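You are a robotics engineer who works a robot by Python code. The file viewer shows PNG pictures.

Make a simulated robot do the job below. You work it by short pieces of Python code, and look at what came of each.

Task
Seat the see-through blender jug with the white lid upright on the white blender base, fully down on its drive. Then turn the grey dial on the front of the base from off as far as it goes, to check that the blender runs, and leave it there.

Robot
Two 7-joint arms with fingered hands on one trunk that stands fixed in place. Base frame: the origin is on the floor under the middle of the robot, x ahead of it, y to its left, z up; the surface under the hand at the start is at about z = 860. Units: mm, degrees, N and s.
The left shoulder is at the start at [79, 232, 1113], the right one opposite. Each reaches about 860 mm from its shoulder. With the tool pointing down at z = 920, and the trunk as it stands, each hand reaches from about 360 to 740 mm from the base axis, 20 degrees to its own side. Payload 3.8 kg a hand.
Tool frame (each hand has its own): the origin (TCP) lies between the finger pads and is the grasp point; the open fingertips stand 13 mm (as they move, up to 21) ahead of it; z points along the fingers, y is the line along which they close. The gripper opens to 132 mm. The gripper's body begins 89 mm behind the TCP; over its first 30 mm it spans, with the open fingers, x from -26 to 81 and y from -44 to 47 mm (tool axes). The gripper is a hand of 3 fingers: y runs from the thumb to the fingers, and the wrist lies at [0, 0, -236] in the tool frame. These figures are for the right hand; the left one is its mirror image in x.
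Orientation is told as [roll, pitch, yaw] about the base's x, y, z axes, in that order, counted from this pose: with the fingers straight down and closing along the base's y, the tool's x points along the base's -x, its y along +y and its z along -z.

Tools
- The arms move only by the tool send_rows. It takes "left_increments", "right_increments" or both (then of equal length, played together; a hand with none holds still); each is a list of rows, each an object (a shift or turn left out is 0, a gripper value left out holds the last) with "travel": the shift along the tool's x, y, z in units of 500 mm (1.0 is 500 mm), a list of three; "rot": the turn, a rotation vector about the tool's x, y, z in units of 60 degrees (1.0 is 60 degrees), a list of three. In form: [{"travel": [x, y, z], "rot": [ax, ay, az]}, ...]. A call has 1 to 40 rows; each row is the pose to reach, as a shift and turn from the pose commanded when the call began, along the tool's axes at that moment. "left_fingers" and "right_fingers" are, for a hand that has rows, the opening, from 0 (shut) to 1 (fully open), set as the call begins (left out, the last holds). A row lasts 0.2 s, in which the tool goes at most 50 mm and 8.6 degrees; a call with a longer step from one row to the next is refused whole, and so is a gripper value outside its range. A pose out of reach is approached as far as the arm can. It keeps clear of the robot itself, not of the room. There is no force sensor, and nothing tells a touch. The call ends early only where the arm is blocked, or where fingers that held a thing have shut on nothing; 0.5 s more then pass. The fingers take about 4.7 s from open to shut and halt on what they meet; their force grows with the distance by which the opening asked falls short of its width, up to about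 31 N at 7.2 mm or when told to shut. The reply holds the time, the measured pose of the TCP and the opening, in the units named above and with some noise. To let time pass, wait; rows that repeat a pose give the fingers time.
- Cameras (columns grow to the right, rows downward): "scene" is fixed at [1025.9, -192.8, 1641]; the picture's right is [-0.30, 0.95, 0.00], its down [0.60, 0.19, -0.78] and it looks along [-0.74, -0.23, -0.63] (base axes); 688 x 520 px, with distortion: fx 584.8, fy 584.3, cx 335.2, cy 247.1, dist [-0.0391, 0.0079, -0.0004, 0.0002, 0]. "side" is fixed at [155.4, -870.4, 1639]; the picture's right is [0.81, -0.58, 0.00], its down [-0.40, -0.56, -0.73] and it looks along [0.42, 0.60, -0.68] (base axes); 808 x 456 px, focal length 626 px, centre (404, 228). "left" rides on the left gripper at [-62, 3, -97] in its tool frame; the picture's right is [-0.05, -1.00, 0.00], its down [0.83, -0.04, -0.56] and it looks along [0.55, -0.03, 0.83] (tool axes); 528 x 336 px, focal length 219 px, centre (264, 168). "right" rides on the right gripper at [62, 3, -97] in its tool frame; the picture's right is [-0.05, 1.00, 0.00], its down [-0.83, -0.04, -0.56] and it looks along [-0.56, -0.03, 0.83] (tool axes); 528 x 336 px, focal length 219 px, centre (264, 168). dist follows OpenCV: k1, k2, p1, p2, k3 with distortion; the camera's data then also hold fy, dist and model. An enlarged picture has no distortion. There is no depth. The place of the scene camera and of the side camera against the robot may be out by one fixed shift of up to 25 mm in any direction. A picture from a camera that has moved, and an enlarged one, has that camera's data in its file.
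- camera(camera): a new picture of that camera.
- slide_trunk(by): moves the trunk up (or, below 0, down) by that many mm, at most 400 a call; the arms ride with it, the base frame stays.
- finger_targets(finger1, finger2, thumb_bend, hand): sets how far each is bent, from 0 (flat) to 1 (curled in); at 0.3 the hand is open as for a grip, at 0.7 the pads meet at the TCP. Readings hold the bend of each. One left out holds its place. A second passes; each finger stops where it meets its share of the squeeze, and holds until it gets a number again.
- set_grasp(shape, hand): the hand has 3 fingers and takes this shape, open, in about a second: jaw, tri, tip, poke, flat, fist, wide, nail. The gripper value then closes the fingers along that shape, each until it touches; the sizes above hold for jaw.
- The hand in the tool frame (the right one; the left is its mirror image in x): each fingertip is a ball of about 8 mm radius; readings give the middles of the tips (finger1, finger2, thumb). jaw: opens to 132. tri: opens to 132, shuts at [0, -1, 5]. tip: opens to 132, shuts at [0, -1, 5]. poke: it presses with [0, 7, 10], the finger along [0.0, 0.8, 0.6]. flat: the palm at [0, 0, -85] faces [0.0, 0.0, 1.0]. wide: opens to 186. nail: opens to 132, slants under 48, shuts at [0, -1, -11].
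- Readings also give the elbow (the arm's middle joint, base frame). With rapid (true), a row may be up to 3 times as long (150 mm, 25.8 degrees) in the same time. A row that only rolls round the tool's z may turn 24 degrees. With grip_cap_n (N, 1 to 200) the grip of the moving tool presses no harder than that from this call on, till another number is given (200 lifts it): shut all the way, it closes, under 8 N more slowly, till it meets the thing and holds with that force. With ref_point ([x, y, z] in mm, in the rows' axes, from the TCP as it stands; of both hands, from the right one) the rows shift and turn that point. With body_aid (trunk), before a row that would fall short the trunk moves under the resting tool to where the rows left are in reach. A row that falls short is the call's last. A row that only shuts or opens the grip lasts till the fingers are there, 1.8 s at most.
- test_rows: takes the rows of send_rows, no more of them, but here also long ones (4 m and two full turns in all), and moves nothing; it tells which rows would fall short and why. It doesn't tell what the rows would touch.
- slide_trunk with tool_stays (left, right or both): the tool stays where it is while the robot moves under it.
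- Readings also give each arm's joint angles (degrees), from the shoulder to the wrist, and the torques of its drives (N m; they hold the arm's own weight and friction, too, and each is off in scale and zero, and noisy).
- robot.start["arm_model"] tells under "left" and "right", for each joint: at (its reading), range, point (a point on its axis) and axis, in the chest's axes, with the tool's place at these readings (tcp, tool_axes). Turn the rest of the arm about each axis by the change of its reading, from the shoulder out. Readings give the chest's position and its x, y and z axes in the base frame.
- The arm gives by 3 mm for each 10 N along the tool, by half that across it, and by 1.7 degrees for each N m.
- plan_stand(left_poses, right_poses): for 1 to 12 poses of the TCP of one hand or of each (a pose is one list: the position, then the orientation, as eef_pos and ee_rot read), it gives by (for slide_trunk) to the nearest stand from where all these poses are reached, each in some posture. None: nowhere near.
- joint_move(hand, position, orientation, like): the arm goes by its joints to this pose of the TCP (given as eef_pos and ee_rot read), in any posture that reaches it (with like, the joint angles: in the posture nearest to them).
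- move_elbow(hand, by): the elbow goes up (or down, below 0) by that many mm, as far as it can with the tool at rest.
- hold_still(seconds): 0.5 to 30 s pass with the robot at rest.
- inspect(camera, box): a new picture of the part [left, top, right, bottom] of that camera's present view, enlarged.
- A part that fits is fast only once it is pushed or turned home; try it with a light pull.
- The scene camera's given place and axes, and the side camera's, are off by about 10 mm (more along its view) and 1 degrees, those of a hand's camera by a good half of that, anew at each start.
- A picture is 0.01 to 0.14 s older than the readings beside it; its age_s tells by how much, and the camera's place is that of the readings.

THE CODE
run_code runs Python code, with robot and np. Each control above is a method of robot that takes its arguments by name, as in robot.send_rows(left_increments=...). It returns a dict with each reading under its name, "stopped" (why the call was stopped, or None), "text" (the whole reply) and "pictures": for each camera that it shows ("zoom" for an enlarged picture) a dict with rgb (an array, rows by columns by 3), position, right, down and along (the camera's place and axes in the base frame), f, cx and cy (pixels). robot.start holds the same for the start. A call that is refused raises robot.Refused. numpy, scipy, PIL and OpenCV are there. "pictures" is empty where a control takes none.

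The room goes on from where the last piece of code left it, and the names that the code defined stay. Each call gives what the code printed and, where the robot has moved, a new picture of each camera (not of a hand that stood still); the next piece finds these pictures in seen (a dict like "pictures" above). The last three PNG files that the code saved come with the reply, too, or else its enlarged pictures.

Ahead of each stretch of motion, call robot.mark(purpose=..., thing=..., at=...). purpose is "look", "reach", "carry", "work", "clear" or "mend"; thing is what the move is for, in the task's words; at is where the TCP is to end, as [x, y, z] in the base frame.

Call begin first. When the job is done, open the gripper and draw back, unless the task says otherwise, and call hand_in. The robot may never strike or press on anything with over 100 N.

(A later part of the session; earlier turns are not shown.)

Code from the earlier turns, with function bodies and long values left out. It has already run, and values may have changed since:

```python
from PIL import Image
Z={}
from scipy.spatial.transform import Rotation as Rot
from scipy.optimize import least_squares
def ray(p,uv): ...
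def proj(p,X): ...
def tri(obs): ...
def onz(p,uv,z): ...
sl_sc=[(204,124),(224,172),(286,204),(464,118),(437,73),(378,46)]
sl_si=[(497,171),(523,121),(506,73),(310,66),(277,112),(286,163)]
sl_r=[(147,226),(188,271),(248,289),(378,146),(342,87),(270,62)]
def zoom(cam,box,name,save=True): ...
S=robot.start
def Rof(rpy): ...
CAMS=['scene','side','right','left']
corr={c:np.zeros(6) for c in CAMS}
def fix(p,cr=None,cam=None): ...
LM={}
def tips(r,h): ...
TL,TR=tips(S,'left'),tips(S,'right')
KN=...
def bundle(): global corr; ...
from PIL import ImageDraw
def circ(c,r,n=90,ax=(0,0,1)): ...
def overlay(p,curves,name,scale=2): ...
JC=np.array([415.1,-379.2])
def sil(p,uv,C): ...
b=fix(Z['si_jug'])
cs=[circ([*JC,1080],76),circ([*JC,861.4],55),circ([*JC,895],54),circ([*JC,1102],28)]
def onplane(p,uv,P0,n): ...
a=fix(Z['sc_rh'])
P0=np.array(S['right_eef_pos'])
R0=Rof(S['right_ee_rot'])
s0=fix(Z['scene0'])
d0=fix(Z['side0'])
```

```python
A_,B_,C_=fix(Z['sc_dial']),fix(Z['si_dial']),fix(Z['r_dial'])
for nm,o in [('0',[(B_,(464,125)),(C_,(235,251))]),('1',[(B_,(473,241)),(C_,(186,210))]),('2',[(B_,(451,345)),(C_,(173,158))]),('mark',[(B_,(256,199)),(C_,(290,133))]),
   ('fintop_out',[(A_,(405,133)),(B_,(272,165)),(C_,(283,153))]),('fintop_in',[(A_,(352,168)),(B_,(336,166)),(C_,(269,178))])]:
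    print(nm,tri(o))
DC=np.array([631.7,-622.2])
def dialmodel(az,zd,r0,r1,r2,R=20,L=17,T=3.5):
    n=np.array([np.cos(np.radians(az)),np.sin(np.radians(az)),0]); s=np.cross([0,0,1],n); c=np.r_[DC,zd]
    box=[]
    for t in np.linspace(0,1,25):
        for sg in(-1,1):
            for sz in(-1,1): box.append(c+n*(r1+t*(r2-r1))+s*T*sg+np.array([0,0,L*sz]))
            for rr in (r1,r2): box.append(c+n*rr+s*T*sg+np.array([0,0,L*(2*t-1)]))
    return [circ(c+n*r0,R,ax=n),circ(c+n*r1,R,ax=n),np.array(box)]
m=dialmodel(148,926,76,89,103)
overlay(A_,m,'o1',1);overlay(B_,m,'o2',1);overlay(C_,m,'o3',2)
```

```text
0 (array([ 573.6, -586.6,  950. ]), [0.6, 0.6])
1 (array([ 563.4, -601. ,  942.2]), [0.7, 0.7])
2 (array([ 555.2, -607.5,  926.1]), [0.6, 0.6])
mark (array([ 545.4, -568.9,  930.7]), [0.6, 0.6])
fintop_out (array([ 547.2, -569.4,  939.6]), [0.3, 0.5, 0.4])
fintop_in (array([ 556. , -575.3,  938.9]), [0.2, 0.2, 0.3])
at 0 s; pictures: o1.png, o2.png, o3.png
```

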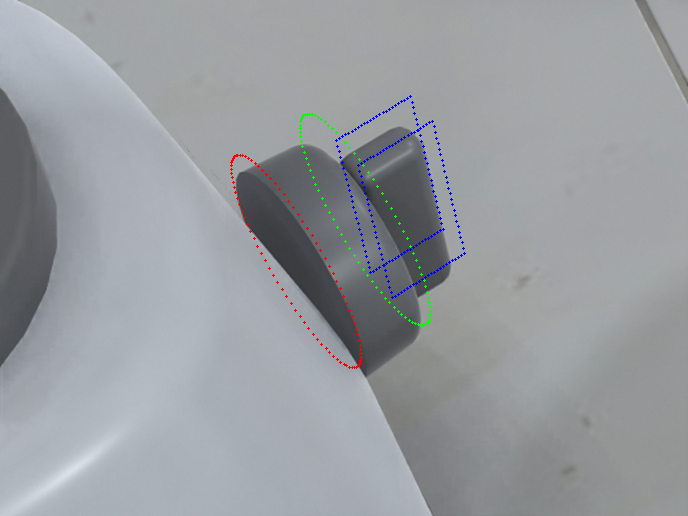

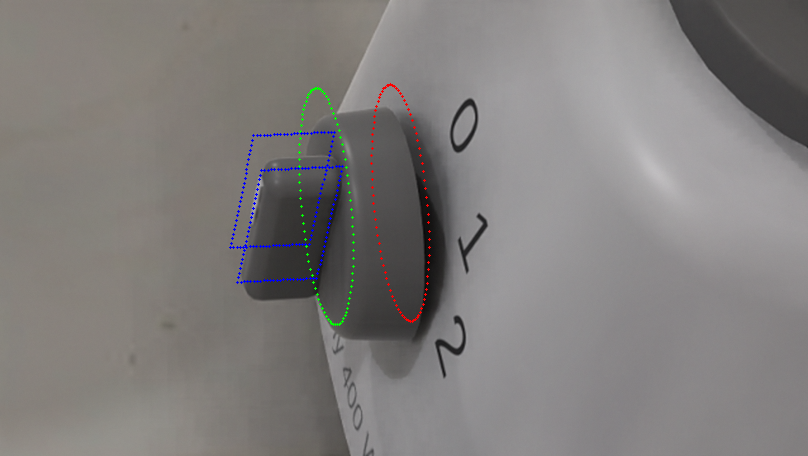

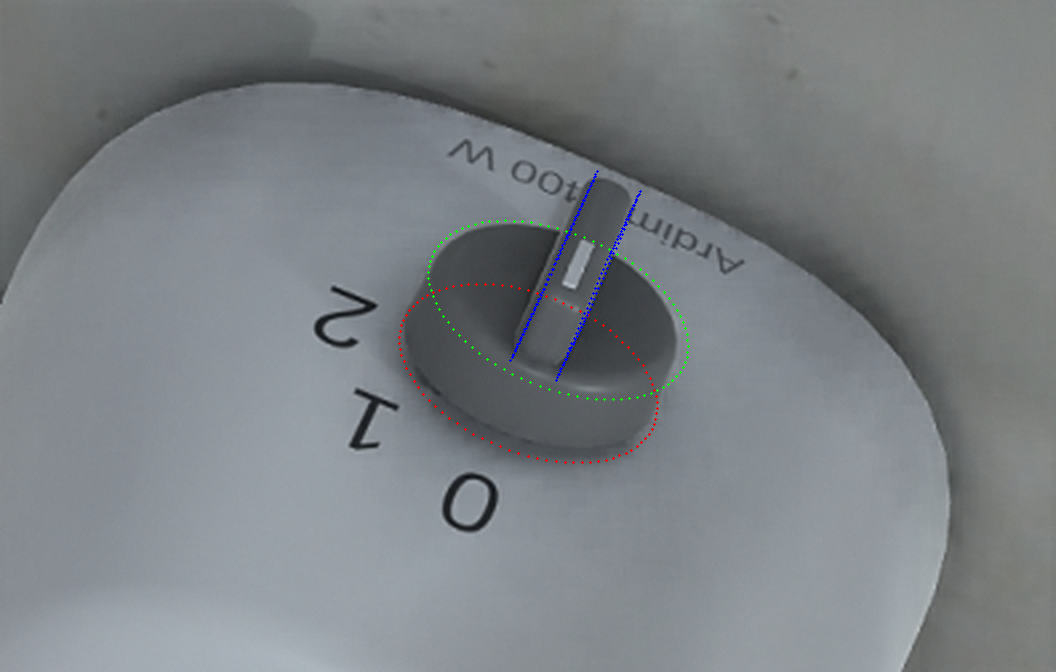

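```python
cs=[circ([*DC,1006.5],21),circ([*DC,996.5],41.5),circ([*DC,984.5],42.5)]+dialmodel(148,922.5,76.5,88,101.5,R=19)
overlay(fix(Z['sc_base']),cs,'o1');overlay(fix(Z['si_base']),cs,'o2')
AM=S['arm_model']['right']
def fk(q,r=S,full=False):
    Rm=np.eye(3);t=np.zeros(3);pts=[]
    for i in range(7):
        p=np.array(AM['point'][i]);ax=np.array(AM['axis'][i])
        pts.append(Rm@p+t)
        Ri=Rot.from_rotvec(ax/np.linalg.norm(ax)*np.radians(q[i]-AM['at'][i])).as_matrix()
        t=t+Rm@(p-Ri@p);Rm=Rm@Ri
    C=np.array(r['chest axes']).T;c=np.array(r['chest position'])
    P=C@(Rm@np.array(AM['tcp'])+t)+c; R=C@Rm@np.array(AM['tool_axes']).T
    if full: return P,R,np.array(pts)@C.T+c
    return P,R
print(fk(S['right_joint angles'],full=True))
lo,hi=np.array(AM['range']).T
def side_R(az,pitch=0,roll=0):
    a=np.radians(az);p=np.radians(pitch)
    z=np.array([np.cos(a)*np.cos(p),np.sin(a)*np.cos(p),-np.sin(p)]);y=np.array([np.sin(a),-np.cos(a),0]);x=np.cross(y,z)
    return np.c_[x,y,z]@Rot.from_euler('z',roll,degrees=True).as_matrix()
def rpy_of(R): return Rot.from_matrix(R@np.diag([-1,1,-1.])).as_euler('xyz',degrees=True)
def ik(P,R,q0,ez=None,r=S,w=0.02):
    def res(q):
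        p,Rr,pts=fk(q,r,True)
        o=list(p-P)+list(Rot.from_matrix(R.T@Rr).as_rotvec()*300)+list((q-q0)*w)
        if ez is not None:o.append((pts[3][2]-ez)*0.1)
        return o
    s=least_squares(res,np.clip(q0,lo+.1,hi-.1),bounds=(lo,hi))
    return s.x,np.linalg.norm(s.fun[:6]),fk(s.x,r,True)[2][3]
rng=np.random.default_rng(0)
def sols(P,R,ez):
    out=[]
    for i in range(14):
        q,e,el=ik(P,R,rng.uniform(lo,hi),ez,w=0.0005)
        if e<2 and not any(np.abs(q-o).max()<8 for o in out): out.append(q);print('  ',q.round(0),round(e,1),el.round(0))
for nm,P,R in [('jug30',np.r_[JC,955]-20*side_R(30)[:,2],side_R(30)),('jug0',np.r_[JC,955]-20*side_R(0)[:,2],side_R(0)),('base-10',np.r_[DC,1080]-20*side_R(-10)[:,2],side_R(-10)),('dial',np.array([545,-568,922.5]),side_R(-32)),('dial80',np.array([545,-568,922.5]),side_R(-32,0,80))]:
    for ez in (1000,1150):
        print(nm,ez);sols(P,R,ez)
```

```text
(array([ 344.0841496 , -422.52107789, 1285.58801905]), array([[-1.00002076e+00, -1.72286238e-03,  8.37106650e-04],
       [-1.76379508e-03,  9.99998017e-01,  1.02088489e-03],
       [-8.38875530e-04,  1.01044243e-03, -1.00002172e+00]]), array([[  55.41478   , -173.996     , 1085.664     ],
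       [  75.2936662 , -231.09152609, 1118.90785506],
       [ 131.58342429, -205.56315471, 1193.41684756],
       [ 265.33520889, -174.39678944, 1374.86125831],
       [ 301.44101242, -244.46947435, 1435.88234542],
       [ 343.87654491, -422.7387687 , 1521.9792621 ],
       [ 343.94772128, -422.68805713, 1466.94289108]]))
jug30 1000
   [ 131.  147. -146.  126.   33.   35.  122.] 1.5 [ -62. -523. 1107.]
   [  47.    4.   89.  129.  -95.  115. -135.] 0.8 [ 194. -261.  786.]
   [ -23.   48.   38.  127.  -35.   28. -172.] 1.0 [-106. -491.  951.]
   [-30.  56.  35. 127.  -9.  24. 164.] 0.0 [-103. -514. 1000.]
   [ 131.  147. -146.  126. -147.  -35.  -58.] 1.5 [ -62. -523. 1107.]
   [-28.  54.  36. 127. 164. -25. -10.] 0.2 [-104. -509.  989.]
   [ -36.   64.   34.  126. -164.  -25.  -39.] 0.6 [ -91. -531. 1044.]
   [  47.    4.   89.  129.   85. -115.   45.] 0.8 [ 194. -261.  786.]
jug30 1150
   [ 119.  139. -142.  127.   48.   42.  109.] 0.0 [ -32. -533. 1150.]
   [-59.  83.  38. 125.  58.  41. 104.] 0.0 [ -29. -552. 1150.]
   [137.  68. 146. 126.  93. 115.  84.] 0.8 [ 299. -443. 1226.]
   [ -59.   83.   38.  125. -122.  -41.  -76.] 0.0 [ -29. -552. 1150.]
jug0 1000
jug0 1150
base-10 1000
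   [ 94.  23.  93.  98.  16. -87.  17.] 0.0 [ 387. -290. 1000.]
   [  14.   74.   28.   95. -139.   20.  -59.] 0.0 [  92. -554. 1000.]
   [ 14.  74.  28.  95.  41. -20. 122.] 0.0 [  92. -554. 1000.]
   [  -2.   90.   25.   94.   -8.  -13. -172.] 1.6 [  80. -566. 1086.]
base-10 1150
   [  0.  88.  26.  94.   6. -13. 172.] 1.4 [  80. -566. 1074.]
   [ 152.  120. -142.   96.  135.   18.   53.] 0.0 [  89. -553. 1150.]
   [ 152.  120. -142.   96.  -45.  -18. -127.] 0.0 [  89. -553. 1150.]
   [ -27.  101.   37.   93.  -39.  -19. -128.] 0.0 [  89. -558. 1150.]
   [-27. 101.  37.  93. 141.  19.  52.] 0.0 [  89. -558. 1150.]
dial 1000
   [ 10.  57.   9. 115. -28. -51. 172.] 1.5 [  55. -515.  909.]
   [  84.   -8.  104.  117. -149.   60. -172.] 1.5 [ 329. -144.  906.]
   [   8.   77.   -4.  115.  -29.  -61. -165.] 0.0 [  78. -555. 1000.]
   [ -66.  123.   44.  110.  -19.  -78. -124.] 0.4 [ 186. -524. 1162.]
   [103.   1. 125. 116.  30. -71. -13.] 0.0 [ 381. -156. 1000.]
   [  8.  77.  -4. 115. 151.  61.  15.] 0.0 [  78. -555. 1000.]
dial 1150
   [121.  21. 147. 116.  20. -83. -40.] 0.5 [ 407. -226. 1120.]
   [  96.  101. -117.  117.  155.   78.   50.] 0.0 [ 177. -541. 1150.]
   [  96.  101. -117.  117.  -25.  -78. -130.] 0.0 [ 177. -541. 1150.]
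dial80 1000
   [103.   1. 125. 116.  30. -71.  67.] 0.0 [ 381. -156. 1000.]
   [  8.  77.  -4. 115. -29. -61. -85.] 0.0 [  78. -555. 1000.]
   [ 103.    1.  125.  116. -150.   71. -113.] 0.0 [ 381. -156. 1000.]
   [  8.  77.  -4. 115. 151.  61.  95.] 0.0 [  78. -555. 1000.]
   [ 30.  12.  42. 116.   3. -36. 172.] 0.7 [ 123. -310.  772.]
dial80 1150
   [  96.  101. -117.  117.  -25.  -78.  -50.] 0.0 [ 177. -541. 1150.]
   [  96.  101. -117.  117.  155.   78.  130.] 0.0 [ 177. -541. 1150.]
   [121.  21. 147. 116.  20. -83.  40.] 0.5 [ 407. -226. 1120.]
   [ 121.   21.  147.  116. -160.   83. -140.] 0.5 [ 407. -226. 1120.]
   [ 30.  12.  42. 116.   3. -36. 172.] 1.2 [ 124. -310.  773.]
   [-66. 123.  44. 110. -19. -78. -45.] 0.0 [ 186. -524. 1162.]
at 0 s; pictures: o1.png, o2.png
```

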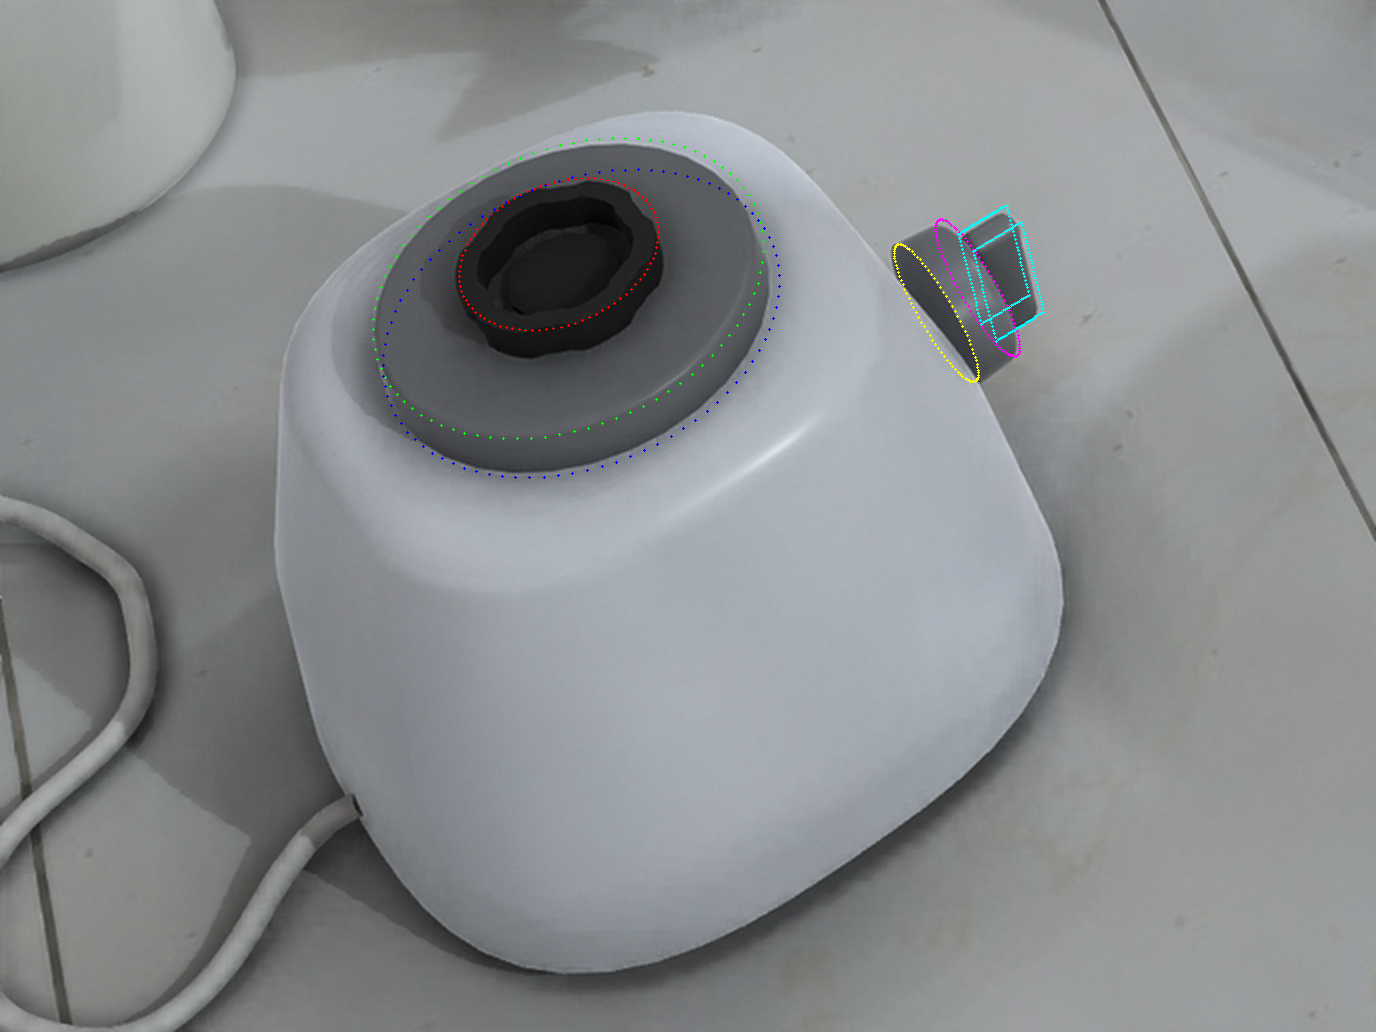

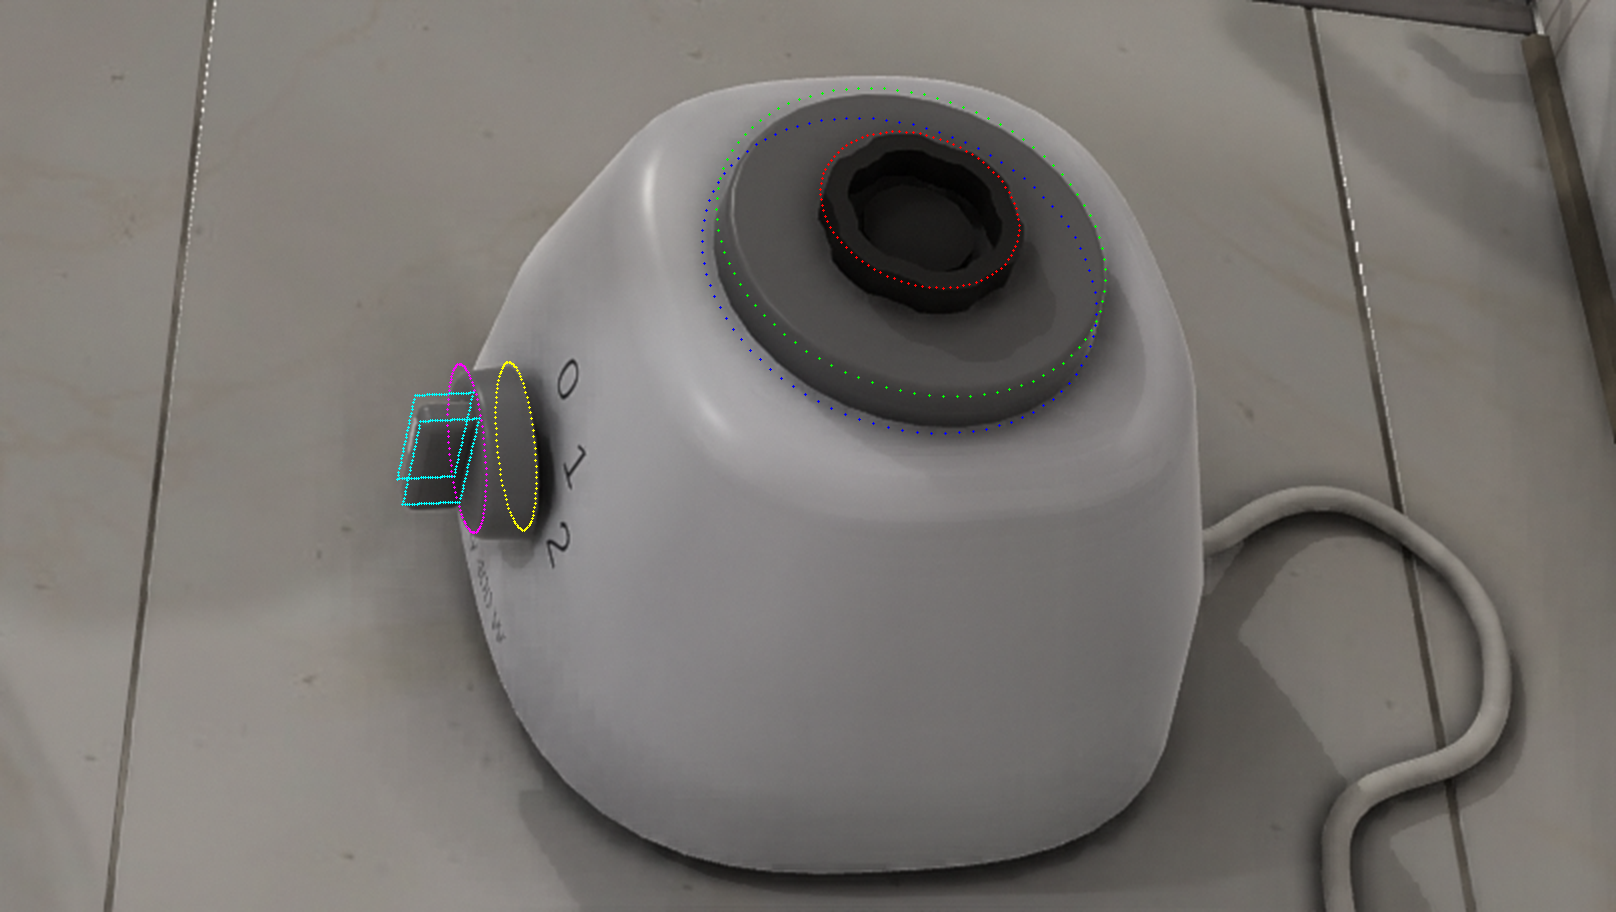

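```python
q0=np.array(S['right_joint angles'])
def spheres(q,r=S):
    P,R,pts=fk(q,r,True); o=[]
    for a,b,rad in [(pts[1],pts[3],58),(pts[3],pts[4],55),(pts[4],pts[5],48),(pts[5],P-110*R[:,2],45)]:
        for t in np.linspace(0,1,6): o.append([*(a+t*(b-a)),rad])
    for l,rad in [((65,0,-105),30),((0,100,-10),22),((0,-100,-10),15),((0,70,-58),24),((0,-70,-58),15)]: o.append([*(P+R@l),rad])
    return np.array(o),P,R,pts
def cyl_d(sp,c,r,top):
    dr=np.linalg.norm(sp[:,:2]-c,axis=1)-r; dz=sp[:,2]-top
    return (np.where((dr>0)&(dz>0),np.hypot(dr,dz),np.maximum(dr,dz))-sp[:,3]).min()
def left_d(sp):
    L=np.array([[303,-22,z,55] for z in (1290,1340,1420)]+[[303,-98,1182,12],[303,-80,1235,14]])
    return (np.linalg.norm(sp[:,None,:3]-L[None,:,:3],axis=2)-sp[:,None,3]-L[None,:,3]).min()
def jpath(qa,qb,n=21,verbose=False):
    Pa,Pb=fk(qa)[0],fk(qb)[0];dev=0;dj=1e9;dl=1e9;zmin=1e9;Ln=0;last=Pa;zlow=1e9
    for t in np.linspace(0,1,n):
        sp,P,R,pts=spheres(qa+t*(qb-qa))
        s=np.clip((P-Pa)@(Pb-Pa)/((Pb-Pa)@(Pb-Pa)),0,1);dev=max(dev,np.linalg.norm(P-Pa-s*(Pb-Pa)))
        dj=min(dj,cyl_d(sp,JC,75,1097));dl=min(dl,left_d(sp));zmin=min(zmin,P[2]);Ln+=np.linalg.norm(P-last);last=P;zlow=min(zlow,(sp[:,2]-sp[:,3]).min())
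        if verbose: print(round(t,2),P.round(0),'z',R[:,2].round(2),'el',pts[3].round(0),round(cyl_d(sp,JC,75,1097)),round(left_d(sp)))
    return dict(dev=round(dev),jug=round(dj),left=round(dl),sink=round(min(Pa[2],Pb[2])-zmin),L=round(Ln),zlow=round(zlow))
for az in (30,40):
  for back in (0,110):
    for ez in (950,1000,1050,1100):
        R=side_R(az);q,e,el=ik(np.r_[JC,970]-back*R[:,2],R,np.array([-40,65,36,125,20,30,140.]),ez,w=0.001);print(az,back,ez,q.round(0),round(e,1),el.round(0))
print()
for P in [(320,-480,1100),(320,-520,1200),(320,-600,1200),(320,-550,1280),(300,-650,1280),(350,-600,1350)]:
  for az in (10,35):
    for ez in (1000,1080):
        R=side_R(az);q,e,el=ik(np.array(P),R,np.array([-20,70,10,125,20,30,140.]),ez,w=0.001);print(P,az,ez,q.round(0),round(e,1),el.round(0),jpath(q0,q))
```

```text
30 0 950 [-26.  58.  36. 128. -15.  20. 172.] 0.8 [ -87. -520.  994.]
30 0 1000 [-27.  59.  36. 128. -12.  20. 169.] 0.0 [ -86. -522. 1000.]
30 0 1050 [-35.  67.  35. 128.  21.  21. 139.] 0.0 [ -75. -539. 1050.]
30 0 1100 [-44.  75.  36. 127.  46.  27. 116.] 0.0 [ -54. -550. 1100.]
30 110 950 [-39.  44.  47. 124. -15.  42. 172.] 1.0 [-169. -467. 1006.]
30 110 1000 [-39.  44.  47. 124. -15.  42. 172.] 0.1 [-169. -468. 1008.]
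30 110 1050 [-46.  50.  45. 124.  -1.  40. 158.] 0.0 [-165. -484. 1050.]
30 110 1100 [-54.  58.  44. 124.  16.  42. 142.] 0.0 [-149. -500. 1100.]
40 0 950 [-24.  62.  35. 120. -13.  35. 172.] 0.9 [ -63. -533. 1002.]
40 0 1000 [-24.  62.  35. 120. -13.  34. 172.] 0.1 [ -63. -533. 1003.]
40 0 1050 [-31.  70.  35. 119.   7.  34. 154.] 0.0 [ -54. -547. 1050.]
40 0 1100 [-41.  78.  36. 119.  27.  37. 136.] 0.0 [ -34. -555. 1100.]
40 110 950 [-34.  53.  46. 112. -13.  55. 172.] 1.0 [-129. -501. 1011.]
40 110 1000 [-35.  53.  46. 112. -13.  55. 172.] 0.2 [-129. -502. 1012.]
40 110 1050 [-41.  58.  45. 112.  -2.  54. 162.] 0.0 [-125. -513. 1050.]
40 110 1100 [-50.  65.  43. 112.  12.  54. 149.] 0.0 [-109. -526. 1100.]

(320, -480, 1100) 10 1000 [-58.  44.  72. 137.   8.  18. 172.] 2.1 [-203. -450. 1109.] {'dev': 287, 'jug': -99, 'left': 48, 'sink': 0, 'L': 941, 'zlow': 772}
(320, -480, 1100) 10 1080 [-58.  44.  72. 137.   8.  18. 172.] 0.6 [-203. -450. 1112.] {'dev': 288, 'jug': -99, 'left': 48, 'sink': 2, 'L': 945, 'zlow': 772}
(320, -480, 1100) 35 1000 [-57.  58.  69. 115.   8.  52. 172.] 2.2 [-148. -500. 1127.] {'dev': 278, 'jug': -94, 'left': 48, 'sink': 1, 'L': 911, 'zlow': 803}
(320, -480, 1100) 35 1080 [-58.  58.  70. 115.   8.  52. 172.] 0.9 [-148. -500. 1130.] {'dev': 280, 'jug': -94, 'left': 48, 'sink': 3, 'L': 915, 'zlow': 803}
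(320, -520, 1200) 10 1000 [-66.  49.  86. 127.  21.  24. 172.] 25.0 [-190. -457. 1161.] {'dev': 318, 'jug': -105, 'left': 48, 'sink': 129, 'L': 1070, 'zlow': 779}
(320, -520, 1200) 10 1080 [-66.  49.  86. 127.  21.  24. 172.] 25.0 [-190. -457. 1161.] {'dev': 318, 'jug': -105, 'left': 48, 'sink': 129, 'L': 1070, 'zlow': 780}
(320, -520, 1200) 35 1000 [-66.  63.  81. 104.  18.  60. 172.] 31.3 [-129. -505. 1172.] {'dev': 302, 'jug': -101, 'left': 48, 'sink': 120, 'L': 1014, 'zlow': 812}
(320, -520, 1200) 35 1080 [-66.  63.  81. 104.  18.  60. 172.] 31.3 [-129. -505. 1172.] {'dev': 302, 'jug': -101, 'left': 48, 'sink': 120, 'L': 1014, 'zlow': 812}
(320, -600, 1200) 10 1000 [-66.  55.  82. 109.  19.  36. 172.] 27.0 [-163. -481. 1166.] {'dev': 284, 'jug': -101, 'left': 48, 'sink': 121, 'L': 1006, 'zlow': 794}
(320, -600, 1200) 10 1080 [-66.  55.  82. 109.  19.  36. 172.] 27.0 [-163. -481. 1166.] {'dev': 284, 'jug': -101, 'left': 48, 'sink': 121, 'L': 1006, 'zlow': 794}
(320, -600, 1200) 35 1000 [-66.  71.  77.  82.  19.  74. 172.] 32.1 [ -86. -527. 1177.] {'dev': 270, 'jug': -99, 'left': 48, 'sink': 112, 'L': 960, 'zlow': 832}
(320, -600, 1200) 35 1080 [-66.  72.  77.  82.  19.  74. 172.] 32.1 [ -86. -527. 1177.] {'dev': 270, 'jug': -99, 'left': 48, 'sink': 112, 'L': 960, 'zlow': 832}
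(320, -550, 1280) 10 1000 [-66.  53.  92. 120.  25.  26. 172.] 62.1 [-174. -470. 1168.] {'dev': 349, 'jug': -106, 'left': 48, 'sink': 207, 'L': 1140, 'zlow': 788}
(320, -550, 1280) 10 1080 [-66.  53.  92. 120.  25.  26. 172.] 62.1 [-174. -470. 1168.] {'dev': 349, 'jug': -106, 'left': 48, 'sink': 207, 'L': 1140, 'zlow': 788}
(320, -550, 1280) 35 1000 [-66.  66.  86.  96.  22.  62. 172.] 73.4 [-112. -514. 1178.] {'dev': 328, 'jug': -101, 'left': 48, 'sink': 190, 'L': 1072, 'zlow': 819}
(320, -550, 1280) 35 1080 [-66.  66.  86.  96.  22.  62. 172.] 73.4 [-112. -514. 1178.] {'dev': 328, 'jug': -101, 'left': 48, 'sink': 190, 'L': 1073, 'zlow': 819}
(300, -650, 1280) 10 1000 [-66.  59.  86.  96.  22.  44. 172.] 68.9 [-148. -492. 1171.] {'dev': 285, 'jug': -106, 'left': 48, 'sink': 192, 'L': 1020, 'zlow': 802}
(300, -650, 1280) 10 1080 [-66.  59.  86.  96.  22.  44. 172.] 68.9 [-148. -492. 1171.] {'dev': 285, 'jug': -106, 'left': 48, 'sink': 192, 'L': 1020, 'zlow': 802}
(300, -650, 1280) 35 1000 [-66.  76.  79.  66.  22.  83. 172.] 80.2 [ -62. -536. 1181.] {'dev': 266, 'jug': -100, 'left': 48, 'sink': 173, 'L': 967, 'zlow': 843}
(300, -650, 1280) 35 1080 [-66.  76.  79.  66.  22.  83. 172.] 80.2 [ -62. -536. 1181.] {'dev': 266, 'jug': -100, 'left': 48, 'sink': 173, 'L': 967, 'zlow': 843}
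(350, -600, 1350) 10 1000 [-66.  63.  96. 106.  27.  27. 172.] 92.8 [-130. -502. 1180.] {'dev': 402, 'jug': -106, 'left': 48, 'sink': 244, 'L': 1233, 'zlow': 811}
(350, -600, 1350) 10 1080 [-66.  63.  96. 106.  27.  27. 172.] 92.8 [-130. -502. 1180.] {'dev': 403, 'jug': -106, 'left': 48, 'sink': 244, 'L': 1233, 'zlow': 811}
(350, -600, 1350) 35 1000 [-66.  75.  89.  81.  25.  65. 172.] 110.4 [ -65. -534. 1185.] {'dev': 378, 'jug': -100, 'left': 48, 'sink': 237, 'L': 1164, 'zlow': 841}
(350, -600, 1350) 35 1080 [-66.  75.  89.  81.  25.  65. 172.] 110.4 [ -65. -534. 1185.] {'dev': 378, 'jug': -100, 'left': 48, 'sink': 237, 'L': 1164, 'zlow': 841}
at 0 s; pictures: none, as the robot has not moved
```

```python
from scipy.optimize import minimize
AZ=35; ZG=972
Rg=side_R(AZ)
for back in (0,110,130):
    for ez in (900,940,980):
        q,e,el=ik(np.r_[JC,ZG]-back*Rg[:,2],Rg,np.array([-23,48,38,127,145,-28,8.]),ez,w=0.001);print(back,ez,q.round(0),round(e,1),el.round(0))
print()
for P in [(320,-480,1100),(320,-520,1200),(320,-600,1200),(320,-550,1280),(300,-650,1280),(350,-600,1350),(300,-700,1200),(250,-750,1250)]:
  for az in (0,35):
    for ez in (960,1040):
        R=side_R(az);q,e,el=ik(np.array(P),R,np.array([0,70,0,125,100,-50,40.]),ez,w=0.001);print(P,az,ez,q.round(0),round(e,1),el.round(0),jpath(q0,q))
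```

```text
0 900 [-11.  43.  41. 125. 127. -40.  27.] 0.0 [ -67. -479.  900.]
0 940 [-17.  50.  39. 124. 140. -34.  16.] 0.0 [ -76. -501.  940.]
0 980 [-23.  57.  37. 124. 156. -29.   1.] 0.0 [ -78. -519.  980.]
110 900 [-18.  34.  56. 119. 138. -60.  20.] 0.0 [-124. -440.  900.]
110 940 [-26.  39.  52. 119. 147. -54.  11.] 0.0 [-141. -458.  940.]
110 980 [-32.  44.  49. 119. 157. -50.   1.] 0.0 [-149. -474.  980.]
130 900 [-19.  33.  58. 118. 139. -64.  19.] 0.0 [-130. -434.  900.]
130 940 [-26.  37.  54. 117. 148. -58.  10.] 0.0 [-148. -451.  940.]
130 980 [-33.  42.  51. 117. 158. -54.   1.] 0.0 [-158. -466.  980.]

(320, -480, 1100) 0 960 [-32.  35.  76. 144.  97. -27.  80.] 6.4 [-179. -437.  968.] {'dev': 345, 'jug': -97, 'left': 48, 'sink': 52, 'L': 1117, 'zlow': 756}
(320, -480, 1100) 0 1040 [-47.  39.  74. 144. 110. -11.  69.] 5.4 [-206. -440. 1047.] {'dev': 364, 'jug': -110, 'left': 48, 'sink': 74, 'L': 1199, 'zlow': 762}
(320, -480, 1100) 35 960 [-21.  47.  74. 116. 145. -61.  34.] 0.0 [-108. -494.  960.] {'dev': 375, 'jug': -107, 'left': 48, 'sink': 25, 'L': 1091, 'zlow': 791}
(320, -480, 1100) 35 1040 [-38.  52.  71. 115. 164. -54.  16.] 0.0 [-142. -499. 1037.] {'dev': 391, 'jug': -103, 'left': 48, 'sink': 47, 'L': 1158, 'zlow': 796}
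(320, -520, 1200) 0 960 [-17.  49.  95. 133.  97. -53.  93.] 0.0 [ -94. -502.  960.] {'dev': 370, 'jug': -96, 'left': 48, 'sink': 160, 'L': 1233, 'zlow': 798}
(320, -520, 1200) 0 1040 [-39.  47.  95. 134. 108. -31.  86.] 0.0 [-166. -480. 1040.] {'dev': 398, 'jug': -107, 'left': 48, 'sink': 199, 'L': 1343, 'zlow': 784}
(320, -520, 1200) 35 960 [ -1.  59.  87. 103. 132. -79.  58.] 0.0 [  -5. -535.  960.] {'dev': 366, 'jug': -89, 'left': 48, 'sink': 110, 'L': 1127, 'zlow': 840}
(320, -520, 1200) 35 1040 [-30.  61.  86. 103. 155. -64.  38.] 0.0 [ -93. -529. 1040.] {'dev': 397, 'jug': -95, 'left': 48, 'sink': 162, 'L': 1243, 'zlow': 824}
(320, -600, 1200) 0 960 [-13.  52.  93. 117. 103. -57.  77.] 0.0 [ -72. -513.  960.] {'dev': 312, 'jug': -102, 'left': 48, 'sink': 153, 'L': 1130, 'zlow': 808}
(320, -600, 1200) 0 1040 [-37.  51.  92. 117. 123. -36.  65.] 0.0 [-147. -496. 1040.] {'dev': 349, 'jug': -111, 'left': 48, 'sink': 199, 'L': 1259, 'zlow': 794}
(320, -600, 1200) 35 960 [  25.   66.   90.   81.  113. -105.   59.] 0.1 [ 102. -544.  972.] {'dev': 295, 'jug': -86, 'left': 48, 'sink': 48, 'L': 956, 'zlow': 892}
(320, -600, 1200) 35 1040 [-21.  68.  85.  81. 150. -79.  35.] 0.0 [ -44. -549. 1040.] {'dev': 333, 'jug': -88, 'left': 48, 'sink': 132, 'L': 1104, 'zlow': 852}
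(320, -550, 1280) 0 960 [ 21.  68.  95. 119.  86. -90.  95.] 0.3 [  84. -549.  981.] {'dev': 354, 'jug': -81, 'left': 48, 'sink': 171, 'L': 1159, 'zlow': 892}
(320, -550, 1280) 0 1040 [-28.  61. 106. 120. 105. -52.  92.] 0.0 [ -94. -529. 1040.] {'dev': 430, 'jug': -97, 'left': 48, 'sink': 274, 'L': 1403, 'zlow': 824}
(320, -550, 1280) 35 960 [ 27.  73.  89.  88. 116. -99.  72.] 0.6 [ 108. -555. 1011.] {'dev': 353, 'jug': -75, 'left': 48, 'sink': 135, 'L': 1094, 'zlow': 922}
(320, -550, 1280) 35 1040 [ -9.  73.  94.  88. 137. -80.  58.] 0.0 [   0. -559. 1040.] {'dev': 405, 'jug': -90, 'left': 48, 'sink': 213, 'L': 1250, 'zlow': 877}
(300, -650, 1280) 0 960 [ 15.  70. 101.  98.  90. -90.  77.] 0.4 [  63. -554.  996.] {'dev': 288, 'jug': -90, 'left': 48, 'sink': 182, 'L': 1063, 'zlow': 892}
(300, -650, 1280) 0 1040 [-25.  63. 104.  99. 114. -60.  71.] 0.0 [ -75. -537. 1040.] {'dev': 360, 'jug': -94, 'left': 48, 'sink': 272, 'L': 1277, 'zlow': 834}
(300, -650, 1280) 35 960 [  19.   85.   97.   55.  114. -109.   53.] 2.0 [  88. -565. 1075.] {'dev': 309, 'jug': -71, 'left': 48, 'sink': 140, 'L': 1020, 'zlow': 949}
(300, -650, 1280) 35 1040 [  18.   85.   97.   55.  114. -110.   52.] 0.7 [  88. -565. 1077.] {'dev': 310, 'jug': -70, 'left': 48, 'sink': 141, 'L': 1021, 'zlow': 950}
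(350, -600, 1350) 0 960 [ 27.  81.  89.  99.  82. -90.  88.] 1.2 [ 108. -562. 1052.] {'dev': 357, 'jug': -60, 'left': 48, 'sink': 148, 'L': 1148, 'zlow': 949}
(350, -600, 1350) 0 1040 [ 27.  81.  89.  99.  82. -90.  88.] 0.2 [ 108. -562. 1053.] {'dev': 357, 'jug': -59, 'left': 48, 'sink': 148, 'L': 1149, 'zlow': 950}
(350, -600, 1350) 35 960 [  35.   90.   81.   61.  112. -102.   62.] 2.4 [ 125. -560. 1106.] {'dev': 337, 'jug': -43, 'left': 48, 'sink': 100, 'L': 1058, 'zlow': 996}
(350, -600, 1350) 35 1040 [  36.   90.   80.   60.  112. -102.   62.] 1.1 [ 125. -560. 1108.] {'dev': 337, 'jug': -42, 'left': 48, 'sink': 99, 'L': 1057, 'zlow': 997}
(300, -700, 1200) 0 960 [  0.  59.  97.  93. 102. -76.  61.] 0.0 [  -5. -535.  960.] {'dev': 226, 'jug': -89, 'left': 48, 'sink': 130, 'L': 970, 'zlow': 840}
(300, -700, 1200) 0 1040 [-33.  57.  91.  93. 133. -50.  47.] 0.0 [-113. -519. 1040.] {'dev': 274, 'jug': -105, 'left': 48, 'sink': 192, 'L': 1129, 'zlow': 813}
(300, -700, 1200) 35 960 [  17.   83.   97.   40.  108. -115.   36.] 2.7 [  84. -565. 1066.] {'dev': 273, 'jug': -73, 'left': 48, 'sink': 51, 'L': 903, 'zlow': 942}
(300, -700, 1200) 35 1040 [  16.   84.   97.   39.  109. -115.   35.] 0.8 [  82. -566. 1071.] {'dev': 274, 'jug': -71, 'left': 48, 'sink': 53, 'L': 906, 'zlow': 943}
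(250, -750, 1250) 0 960 [  5.  72. 111.  73.  94. -93.  56.] 0.8 [  30. -559. 1019.] {'dev': 244, 'jug': -80, 'left': 48, 'sink': 190, 'L': 1009, 'zlow': 887}
(250, -750, 1250) 0 1040 [-20.  67. 106.  73. 117. -75.  51.] 0.0 [ -50. -547. 1040.] {'dev': 281, 'jug': -88, 'left': 48, 'sink': 242, 'L': 1121, 'zlow': 849}
(250, -750, 1250) 35 960 [ -29.   94.  111.   15.  134. -115.   23.] 33.2 [  43. -559. 1160.] {'dev': 367, 'jug': -81, 'left': 48, 'sink': 230, 'L': 1180, 'zlow': 899}
(250, -750, 1250) 35 1040 [ -33.   94.  108.   13.  141. -115.   21.] 32.9 [  44. -558. 1165.] {'dev': 369, 'jug': -78, 'left': 48, 'sink': 232, 'L': 1185, 'zlow': 898}
at 0 s; pictures: none, as the robot has not moved
```

```python
import time
PTS=np.array(AM['point']);AXS=np.array(AM['axis']);AXS/=np.linalg.norm(AXS,axis=1)[:,None];AT=np.array(AM['at'])
KS=[np.array([[0,-a[2],a[1]],[a[2],0,-a[0]],[-a[1],a[0],0]]) for a in AXS]
def fkN(Q,r=S):
    N=len(Q);Rm=np.tile(np.eye(3),(N,1,1));t=np.zeros((N,3));pts=[]
    for i in range(7):
        pts.append(Rm@PTS[i]+t);th=np.radians(Q[:,i]-AT[i])[:,None,None]
        Ri=np.eye(3)+np.sin(th)*KS[i]+(1-np.cos(th))*(KS[i]@KS[i])
        t=t+np.einsum('nij,nj->ni',Rm,PTS[i]-Ri@PTS[i]);Rm=Rm@Ri
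    C=np.array(r['chest axes']).T;c=np.array(r['chest position'])
    return (Rm@np.array(AM['tcp'])+t)@C.T+c, C@Rm@np.array(AM['tool_axes']).T, np.stack(pts,1)@C.T+c
def sphN(Q,r=S):
    P,R,pts=fkN(Q,r);o=[];rad=[]
    for a,b,rr in [(pts[:,1],pts[:,3],58),(pts[:,3],pts[:,4],55),(pts[:,4],pts[:,5],48),(pts[:,5],P-110*R[:,:,2],45)]:
        for t in np.linspace(0.4,1,3): o.append(a+t*(b-a));rad.append(rr)
    for l,rr in [((65,0,-105),30),((0,100,-10),22),((0,-100,-10),15),((0,70,-58),24),((0,-70,-58),15)]: o.append(P+R@np.array(l));rad.append(rr)
    return np.stack(o,1),np.array(rad),P,R,pts
def cylN(X,rad,c,r,top):
    dr=np.linalg.norm(X[...,:2]-c,axis=-1)-r;dz=X[...,2]-top
    return np.where((dr>0)&(dz>0),np.hypot(dr,dz),np.maximum(dr,dz))-rad
LS=np.array([[303,-22,z,55] for z in (1290,1340,1420)]+[[303,-98,1182,12],[303,-80,1235,14],[20,0,1020,185],[-20,0,880,170],[120,0,1300,120]])
def evalpath(qs,n=14):
    pen=0;Ltot=0;info=[]
    for qa,qb in zip(qs[:-1],qs[1:]):
        Q=qa+np.linspace(0,1,n)[:,None]*(qb-qa);X,rad,P,R,pts=sphN(Q)
        d=P[-1]-P[0];s=np.clip((P-P[0])@d/(d@d+1e-6),0,1);dev=np.linalg.norm(P-P[0]-s[:,None]*d,axis=1)
        sink=min(P[0,2],P[-1,2])-P[:,2]
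        dj=cylN(X,rad,JC,75,1097)
        do=np.minimum.reduce([cylN(X,rad,DC,100,1007),cylN(X,rad,np.array([544,-901]),65,1120),cylN(X,rad,np.array([280,-850]),170,975),X[...,2]-rad-850])
        dl=(np.linalg.norm(X[:,1:,None]-LS[:,:3],axis=-1)-rad[1:,None]-LS[:,3])
        Ln=np.linalg.norm(np.diff(P,axis=0),axis=1).sum();rot=np.degrees(Rot.from_matrix(np.swapaxes(R[:-1],1,2)@R[1:]).magnitude().sum())
        pen+=(np.maximum(0,45-dj)**2).sum()+(np.maximum(0,45-do)**2).sum()+(np.maximum(0,25-dl)**2).sum()+(np.maximum(0,dev-140)**2).sum()+(np.maximum(0,sink-15)**2).sum()
        Ltot+=Ln+1.5*rot+0.7*np.linalg.norm(qb-qa)
        info.append(dict(L=round(Ln),rot=round(rot),dev=round(dev.max()),sink=round(sink.max()),jug=round(dj.min()),oth=round(do.min()),self=round(dl.min()),end=P[-1].round(0).tolist(),z=R[-1,:,2].round(2).tolist(),el=pts[-1,3].round(0).tolist()))
    return Ltot+0.3*pen,info
Ppre=np.r_[JC,ZG+12]-115*Rg[:,2]
qpre,e,el=ik(Ppre,Rg,np.array([-23,48,38,127,145,-28,8.]),945,w=0.001);print(qpre.round(0),e,el)
best=[];t0=time.time()
for k in range(10):
    x0=np.clip((q0+qpre)/2+rng.normal(0,30,7),lo+8,hi-8)
    s=minimize(lambda x:evalpath([q0,x,qpre])[0],x0,method='L-BFGS-B',bounds=list(zip(lo+8,hi-8)),options=dict(maxiter=60))
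    best.append((s.fun,s.x))
    if time.time()-t0>40:break
best.sort(key=lambda a:a[0])
for f,x in best[:4]:
    print(round(f),x.round(0));[print('   ',i) for i in evalpath([q0,x,qpre],40)[1]]
```

```text
[-26.  39.  54. 120. 148. -55.  12.] 1.1360674185956743e-05 [-143.11482678 -458.89554873  945.00052635]
2499 [ 67. 111. 114.  11.  -5. -84.  26.]
    {'L': 768, 'rot': 201, 'dev': 142, 'sink': 17, 'jug': 36, 'oth': 117, 'self': 33, 'end': [277.0, -905.0, 1226.0], 'z': [0.87, -0.35, -0.35], 'el': [74.0, -542.0, 1203.0]}
    {'L': 676, 'rot': 119, 'dev': 125, 'sink': 0, 'jug': 33, 'oth': 30, 'self': 166, 'end': [321.0, -445.0, 984.0], 'z': [0.82, 0.57, 0.0], 'el': [-143.0, -459.0, 945.0]}
2499 [ 67. 111. 114.  11.  -5. -84.  26.]
    {'L': 768, 'rot': 201, 'dev': 142, 'sink': 17, 'jug': 36, 'oth': 117, 'self': 33, 'end': [277.0, -905.0, 1226.0], 'z': [0.87, -0.35, -0.35], 'el': [74.0, -542.0, 1203.0]}
    {'L': 676, 'rot': 119, 'dev': 125, 'sink': 0, 'jug': 33, 'oth': 30, 'self': 166, 'end': [321.0, -445.0, 984.0], 'z': [0.82, 0.57, 0.0], 'el': [-143.0, -459.0, 945.0]}
2499 [ 67. 111. 114.  11.  -5. -84.  26.]
    {'L': 768, 'rot': 201, 'dev': 142, 'sink': 17, 'jug': 36, 'oth': 117, 'self': 33, 'end': [277.0, -905.0, 1226.0], 'z': [0.87, -0.35, -0.35], 'el': [74.0, -542.0, 1203.0]}
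    {'L': 676, 'rot': 119, 'dev': 125, 'sink': 0, 'jug': 33, 'oth': 30, 'self': 166, 'end': [321.0, -445.0, 984.0], 'z': [0.82, 0.57, 0.0], 'el': [-143.0, -459.0, 945.0]}
2499 [ 67. 111. 114.  11.  -5. -84.  26.]
    {'L': 768, 'rot': 201, 'dev': 142, 'sink': 17, 'jug': 36, 'oth': 117, 'self': 33, 'end': [277.0, -905.0, 1226.0], 'z': [0.87, -0.35, -0.35], 'el': [74.0, -542.0, 1203.0]}
    {'L': 676, 'rot': 119, 'dev': 125, 'sink': 0, 'jug': 33, 'oth': 30, 'self': 166, 'end': [321.0, -445.0, 984.0], 'z': [0.82, 0.57, 0.0], 'el': [-143.0, -459.0, 945.0]}
at 0 s; pictures: none, as the robot has not moved
```

```python
t0=time.time()
for nv in (2,4):
    best=[]
    for k in range(3 if nv==2 else 1):
        x0=np.concatenate([np.clip(q0+(qpre-q0)*(i+1)/(nv+1)+rng.normal(0,15,7)+np.array([0,30,0,0,0,0,0]),lo+8,hi-8) for i in range(nv)])
        s=minimize(lambda x:evalpath([q0,*x.reshape(-1,7),qpre],10 if nv==2 else 6)[0],x0,method='L-BFGS-B',bounds=list(zip(lo+8,hi-8))*nv,options=dict(maxiter=90))
        best.append((s.fun,s.x))
    best.sort(key=lambda a:a[0])
    for f,x in best[:2]:
        print(round(f),x.reshape(-1,7).round(0));[print('   ',i) for i in evalpath([q0,*x.reshape(-1,7),qpre],40)[1]]
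    print(time.time()-t0)
from scipy.spatial.transform import Slerp
def mkrows(P0,R0,poses):
    return [dict(travel=(R0.T@(P-P0)/500).tolist(),rot=(np.degrees(Rot.from_matrix(R0.T@R).as_rotvec())/60).tolist()) for P,R in poses]
P0=np.array(S['right_eef_pos']);R0=Rof(S['right_ee_rot'])
print(np.degrees(Rot.from_matrix(R0.T@Rg).magnitude()))
sl=Slerp([0,1],Rot.from_matrix([R0,Rg]))
poses=[(P0+(np.array([321,-500,1150])-P0)*t,sl(t).as_matrix()) for t in np.linspace(0,1,21)[1:]]+[(Ppre,Rg)]
r=robot.test_rows(right_increments=mkrows(P0,R0,poses));print(r)
```

```text
1685 [[103.  75.  23.  60. 156. 107.   4.]
 [-43.  55.  71. 111. 156. -30.  25.]]
    {'L': 376, 'rot': 75, 'dev': 34, 'sink': 15, 'jug': 43, 'oth': 180, 'self': 33, 'end': [404.0, -781.0, 1275.0], 'z': [0.17, -0.75, -0.64], 'el': [283.0, -482.0, 1166.0]}
    {'L': 407, 'rot': 156, 'dev': 94, 'sink': 0, 'jug': 44, 'oth': 42, 'self': 199, 'end': [363.0, -603.0, 1097.0], 'z': [0.99, 0.13, -0.04], 'el': [-138.0, -506.0, 1062.0]}
    {'L': 200, 'rot': 28, 'dev': 12, 'sink': 0, 'jug': 44, 'oth': 37, 'self': 166, 'end': [321.0, -445.0, 984.0], 'z': [0.82, 0.57, 0.0], 'el': [-143.0, -459.0, 945.0]}
1687 [[103.  74.  23.  60. 156. 107.  10.]
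 [-42.  56.  71. 110. 156. -28.  31.]]
    {'L': 375, 'rot': 73, 'dev': 34, 'sink': 15, 'jug': 43, 'oth': 176, 'self': 33, 'end': [404.0, -781.0, 1275.0], 'z': [0.18, -0.74, -0.64], 'el': [283.0, -481.0, 1166.0]}
    {'L': 395, 'rot': 154, 'dev': 96, 'sink': 0, 'jug': 43, 'oth': 42, 'self': 199, 'end': [364.0, -618.0, 1098.0], 'z': [1.0, 0.09, -0.02], 'el': [-137.0, -507.0, 1061.0]}
    {'L': 213, 'rot': 32, 'dev': 12, 'sink': 0, 'jug': 43, 'oth': 37, 'self': 166, 'end': [321.0, -445.0, 984.0], 'z': [0.82, 0.57, 0.0], 'el': [-143.0, -459.0, 945.0]}
10.633905410766602
1830 [[151.  31.  82.  52.  44.  87.  14.]
 [124.  61.  73.  27.  65.  18.  15.]
 [ 81.  83.  52.  19. 101. -50.  29.]
 [-17.  65.  69.  89. 149. -60.  29.]]
    {'L': 221, 'rot': 43, 'dev': 9, 'sink': 0, 'jug': 146, 'oth': 260, 'self': 33, 'end': [439.0, -618.0, 1320.0], 'z': [-0.09, -0.67, -0.73], 'el': [331.0, -255.0, 1318.0]}
    {'L': 284, 'rot': 63, 'dev': 9, 'sink': 0, 'jug': 60, 'oth': 125, 'self': 104, 'end': [541.0, -877.0, 1374.0], 'z': [0.28, -0.94, 0.18], 'el': [321.0, -428.0, 1211.0]}
    {'L': 91, 'rot': 63, 'dev': 20, 'sink': 0, 'jug': 43, 'oth': 117, 'self': 207, 'end': [528.0, -842.0, 1332.0], 'z': [0.81, -0.2, 0.54], 'el': [220.0, -528.0, 1129.0]}
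    {'L': 344, 'rot': 57, 'dev': 15, 'sink': 0, 'jug': 73, 'oth': 40, 'self': 213, 'end': [395.0, -593.0, 1138.0], 'z': [0.88, 0.47, 0.04], 'el': [-36.0, -545.0, 1012.0]}
    {'L': 232, 'rot': 9, 'dev': 22, 'sink': 0, 'jug': 44, 'oth': 37, 'self': 166, 'end': [321.0, -445.0, 984.0], 'z': [0.82, 0.57, 0.0], 'el': [-143.0, -459.0, 945.0]}
18.524617671966553
155.5158476974552
{'stopped': None, 'text': 'right hand would fall short: row 1, 2, 3, 4, 5, 6, 7, 8, 9, 10, 11, 12, 13, 14, 15, 16, 17, 18, 19, 20, 21 (row 1: joint 1, 6 at its end (1 is at the shoulder); short by 2.0 mm and 4.0 degrees; another posture of the arm reaches the last pose; with body_aid the robot looks for a place from which the rows are in reach)\nright fingertips at the last pose, as now bent (base frame): [[367.0, -504.0, 996.0], [367.0, -504.0, 972.0], [281.0, -382.0, 984.0]]', 'right hand would fall short': 'row 1, 2, 3, 4, 5, 6, 7, 8, 9, 10, 11, 12, 13, 14, 15, 16, 17, 18, 19, 20, 21 (row 1: joint 1, 6 at its end (1 is at the shoulder); short by 2.0 mm and 4.0 degrees; another posture of the arm reaches the last pose; with body_aid the robot looks for a place from which the rows are in reach)', 'right fingertips at the last pose, as now bent (base frame)': [[367.0, -504.0, 996.0], [367.0, -504.0, 972.0], [281.0, -382.0, 984.0]], 'pictures': {}}
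at 0 s; pictures: scene, side
```

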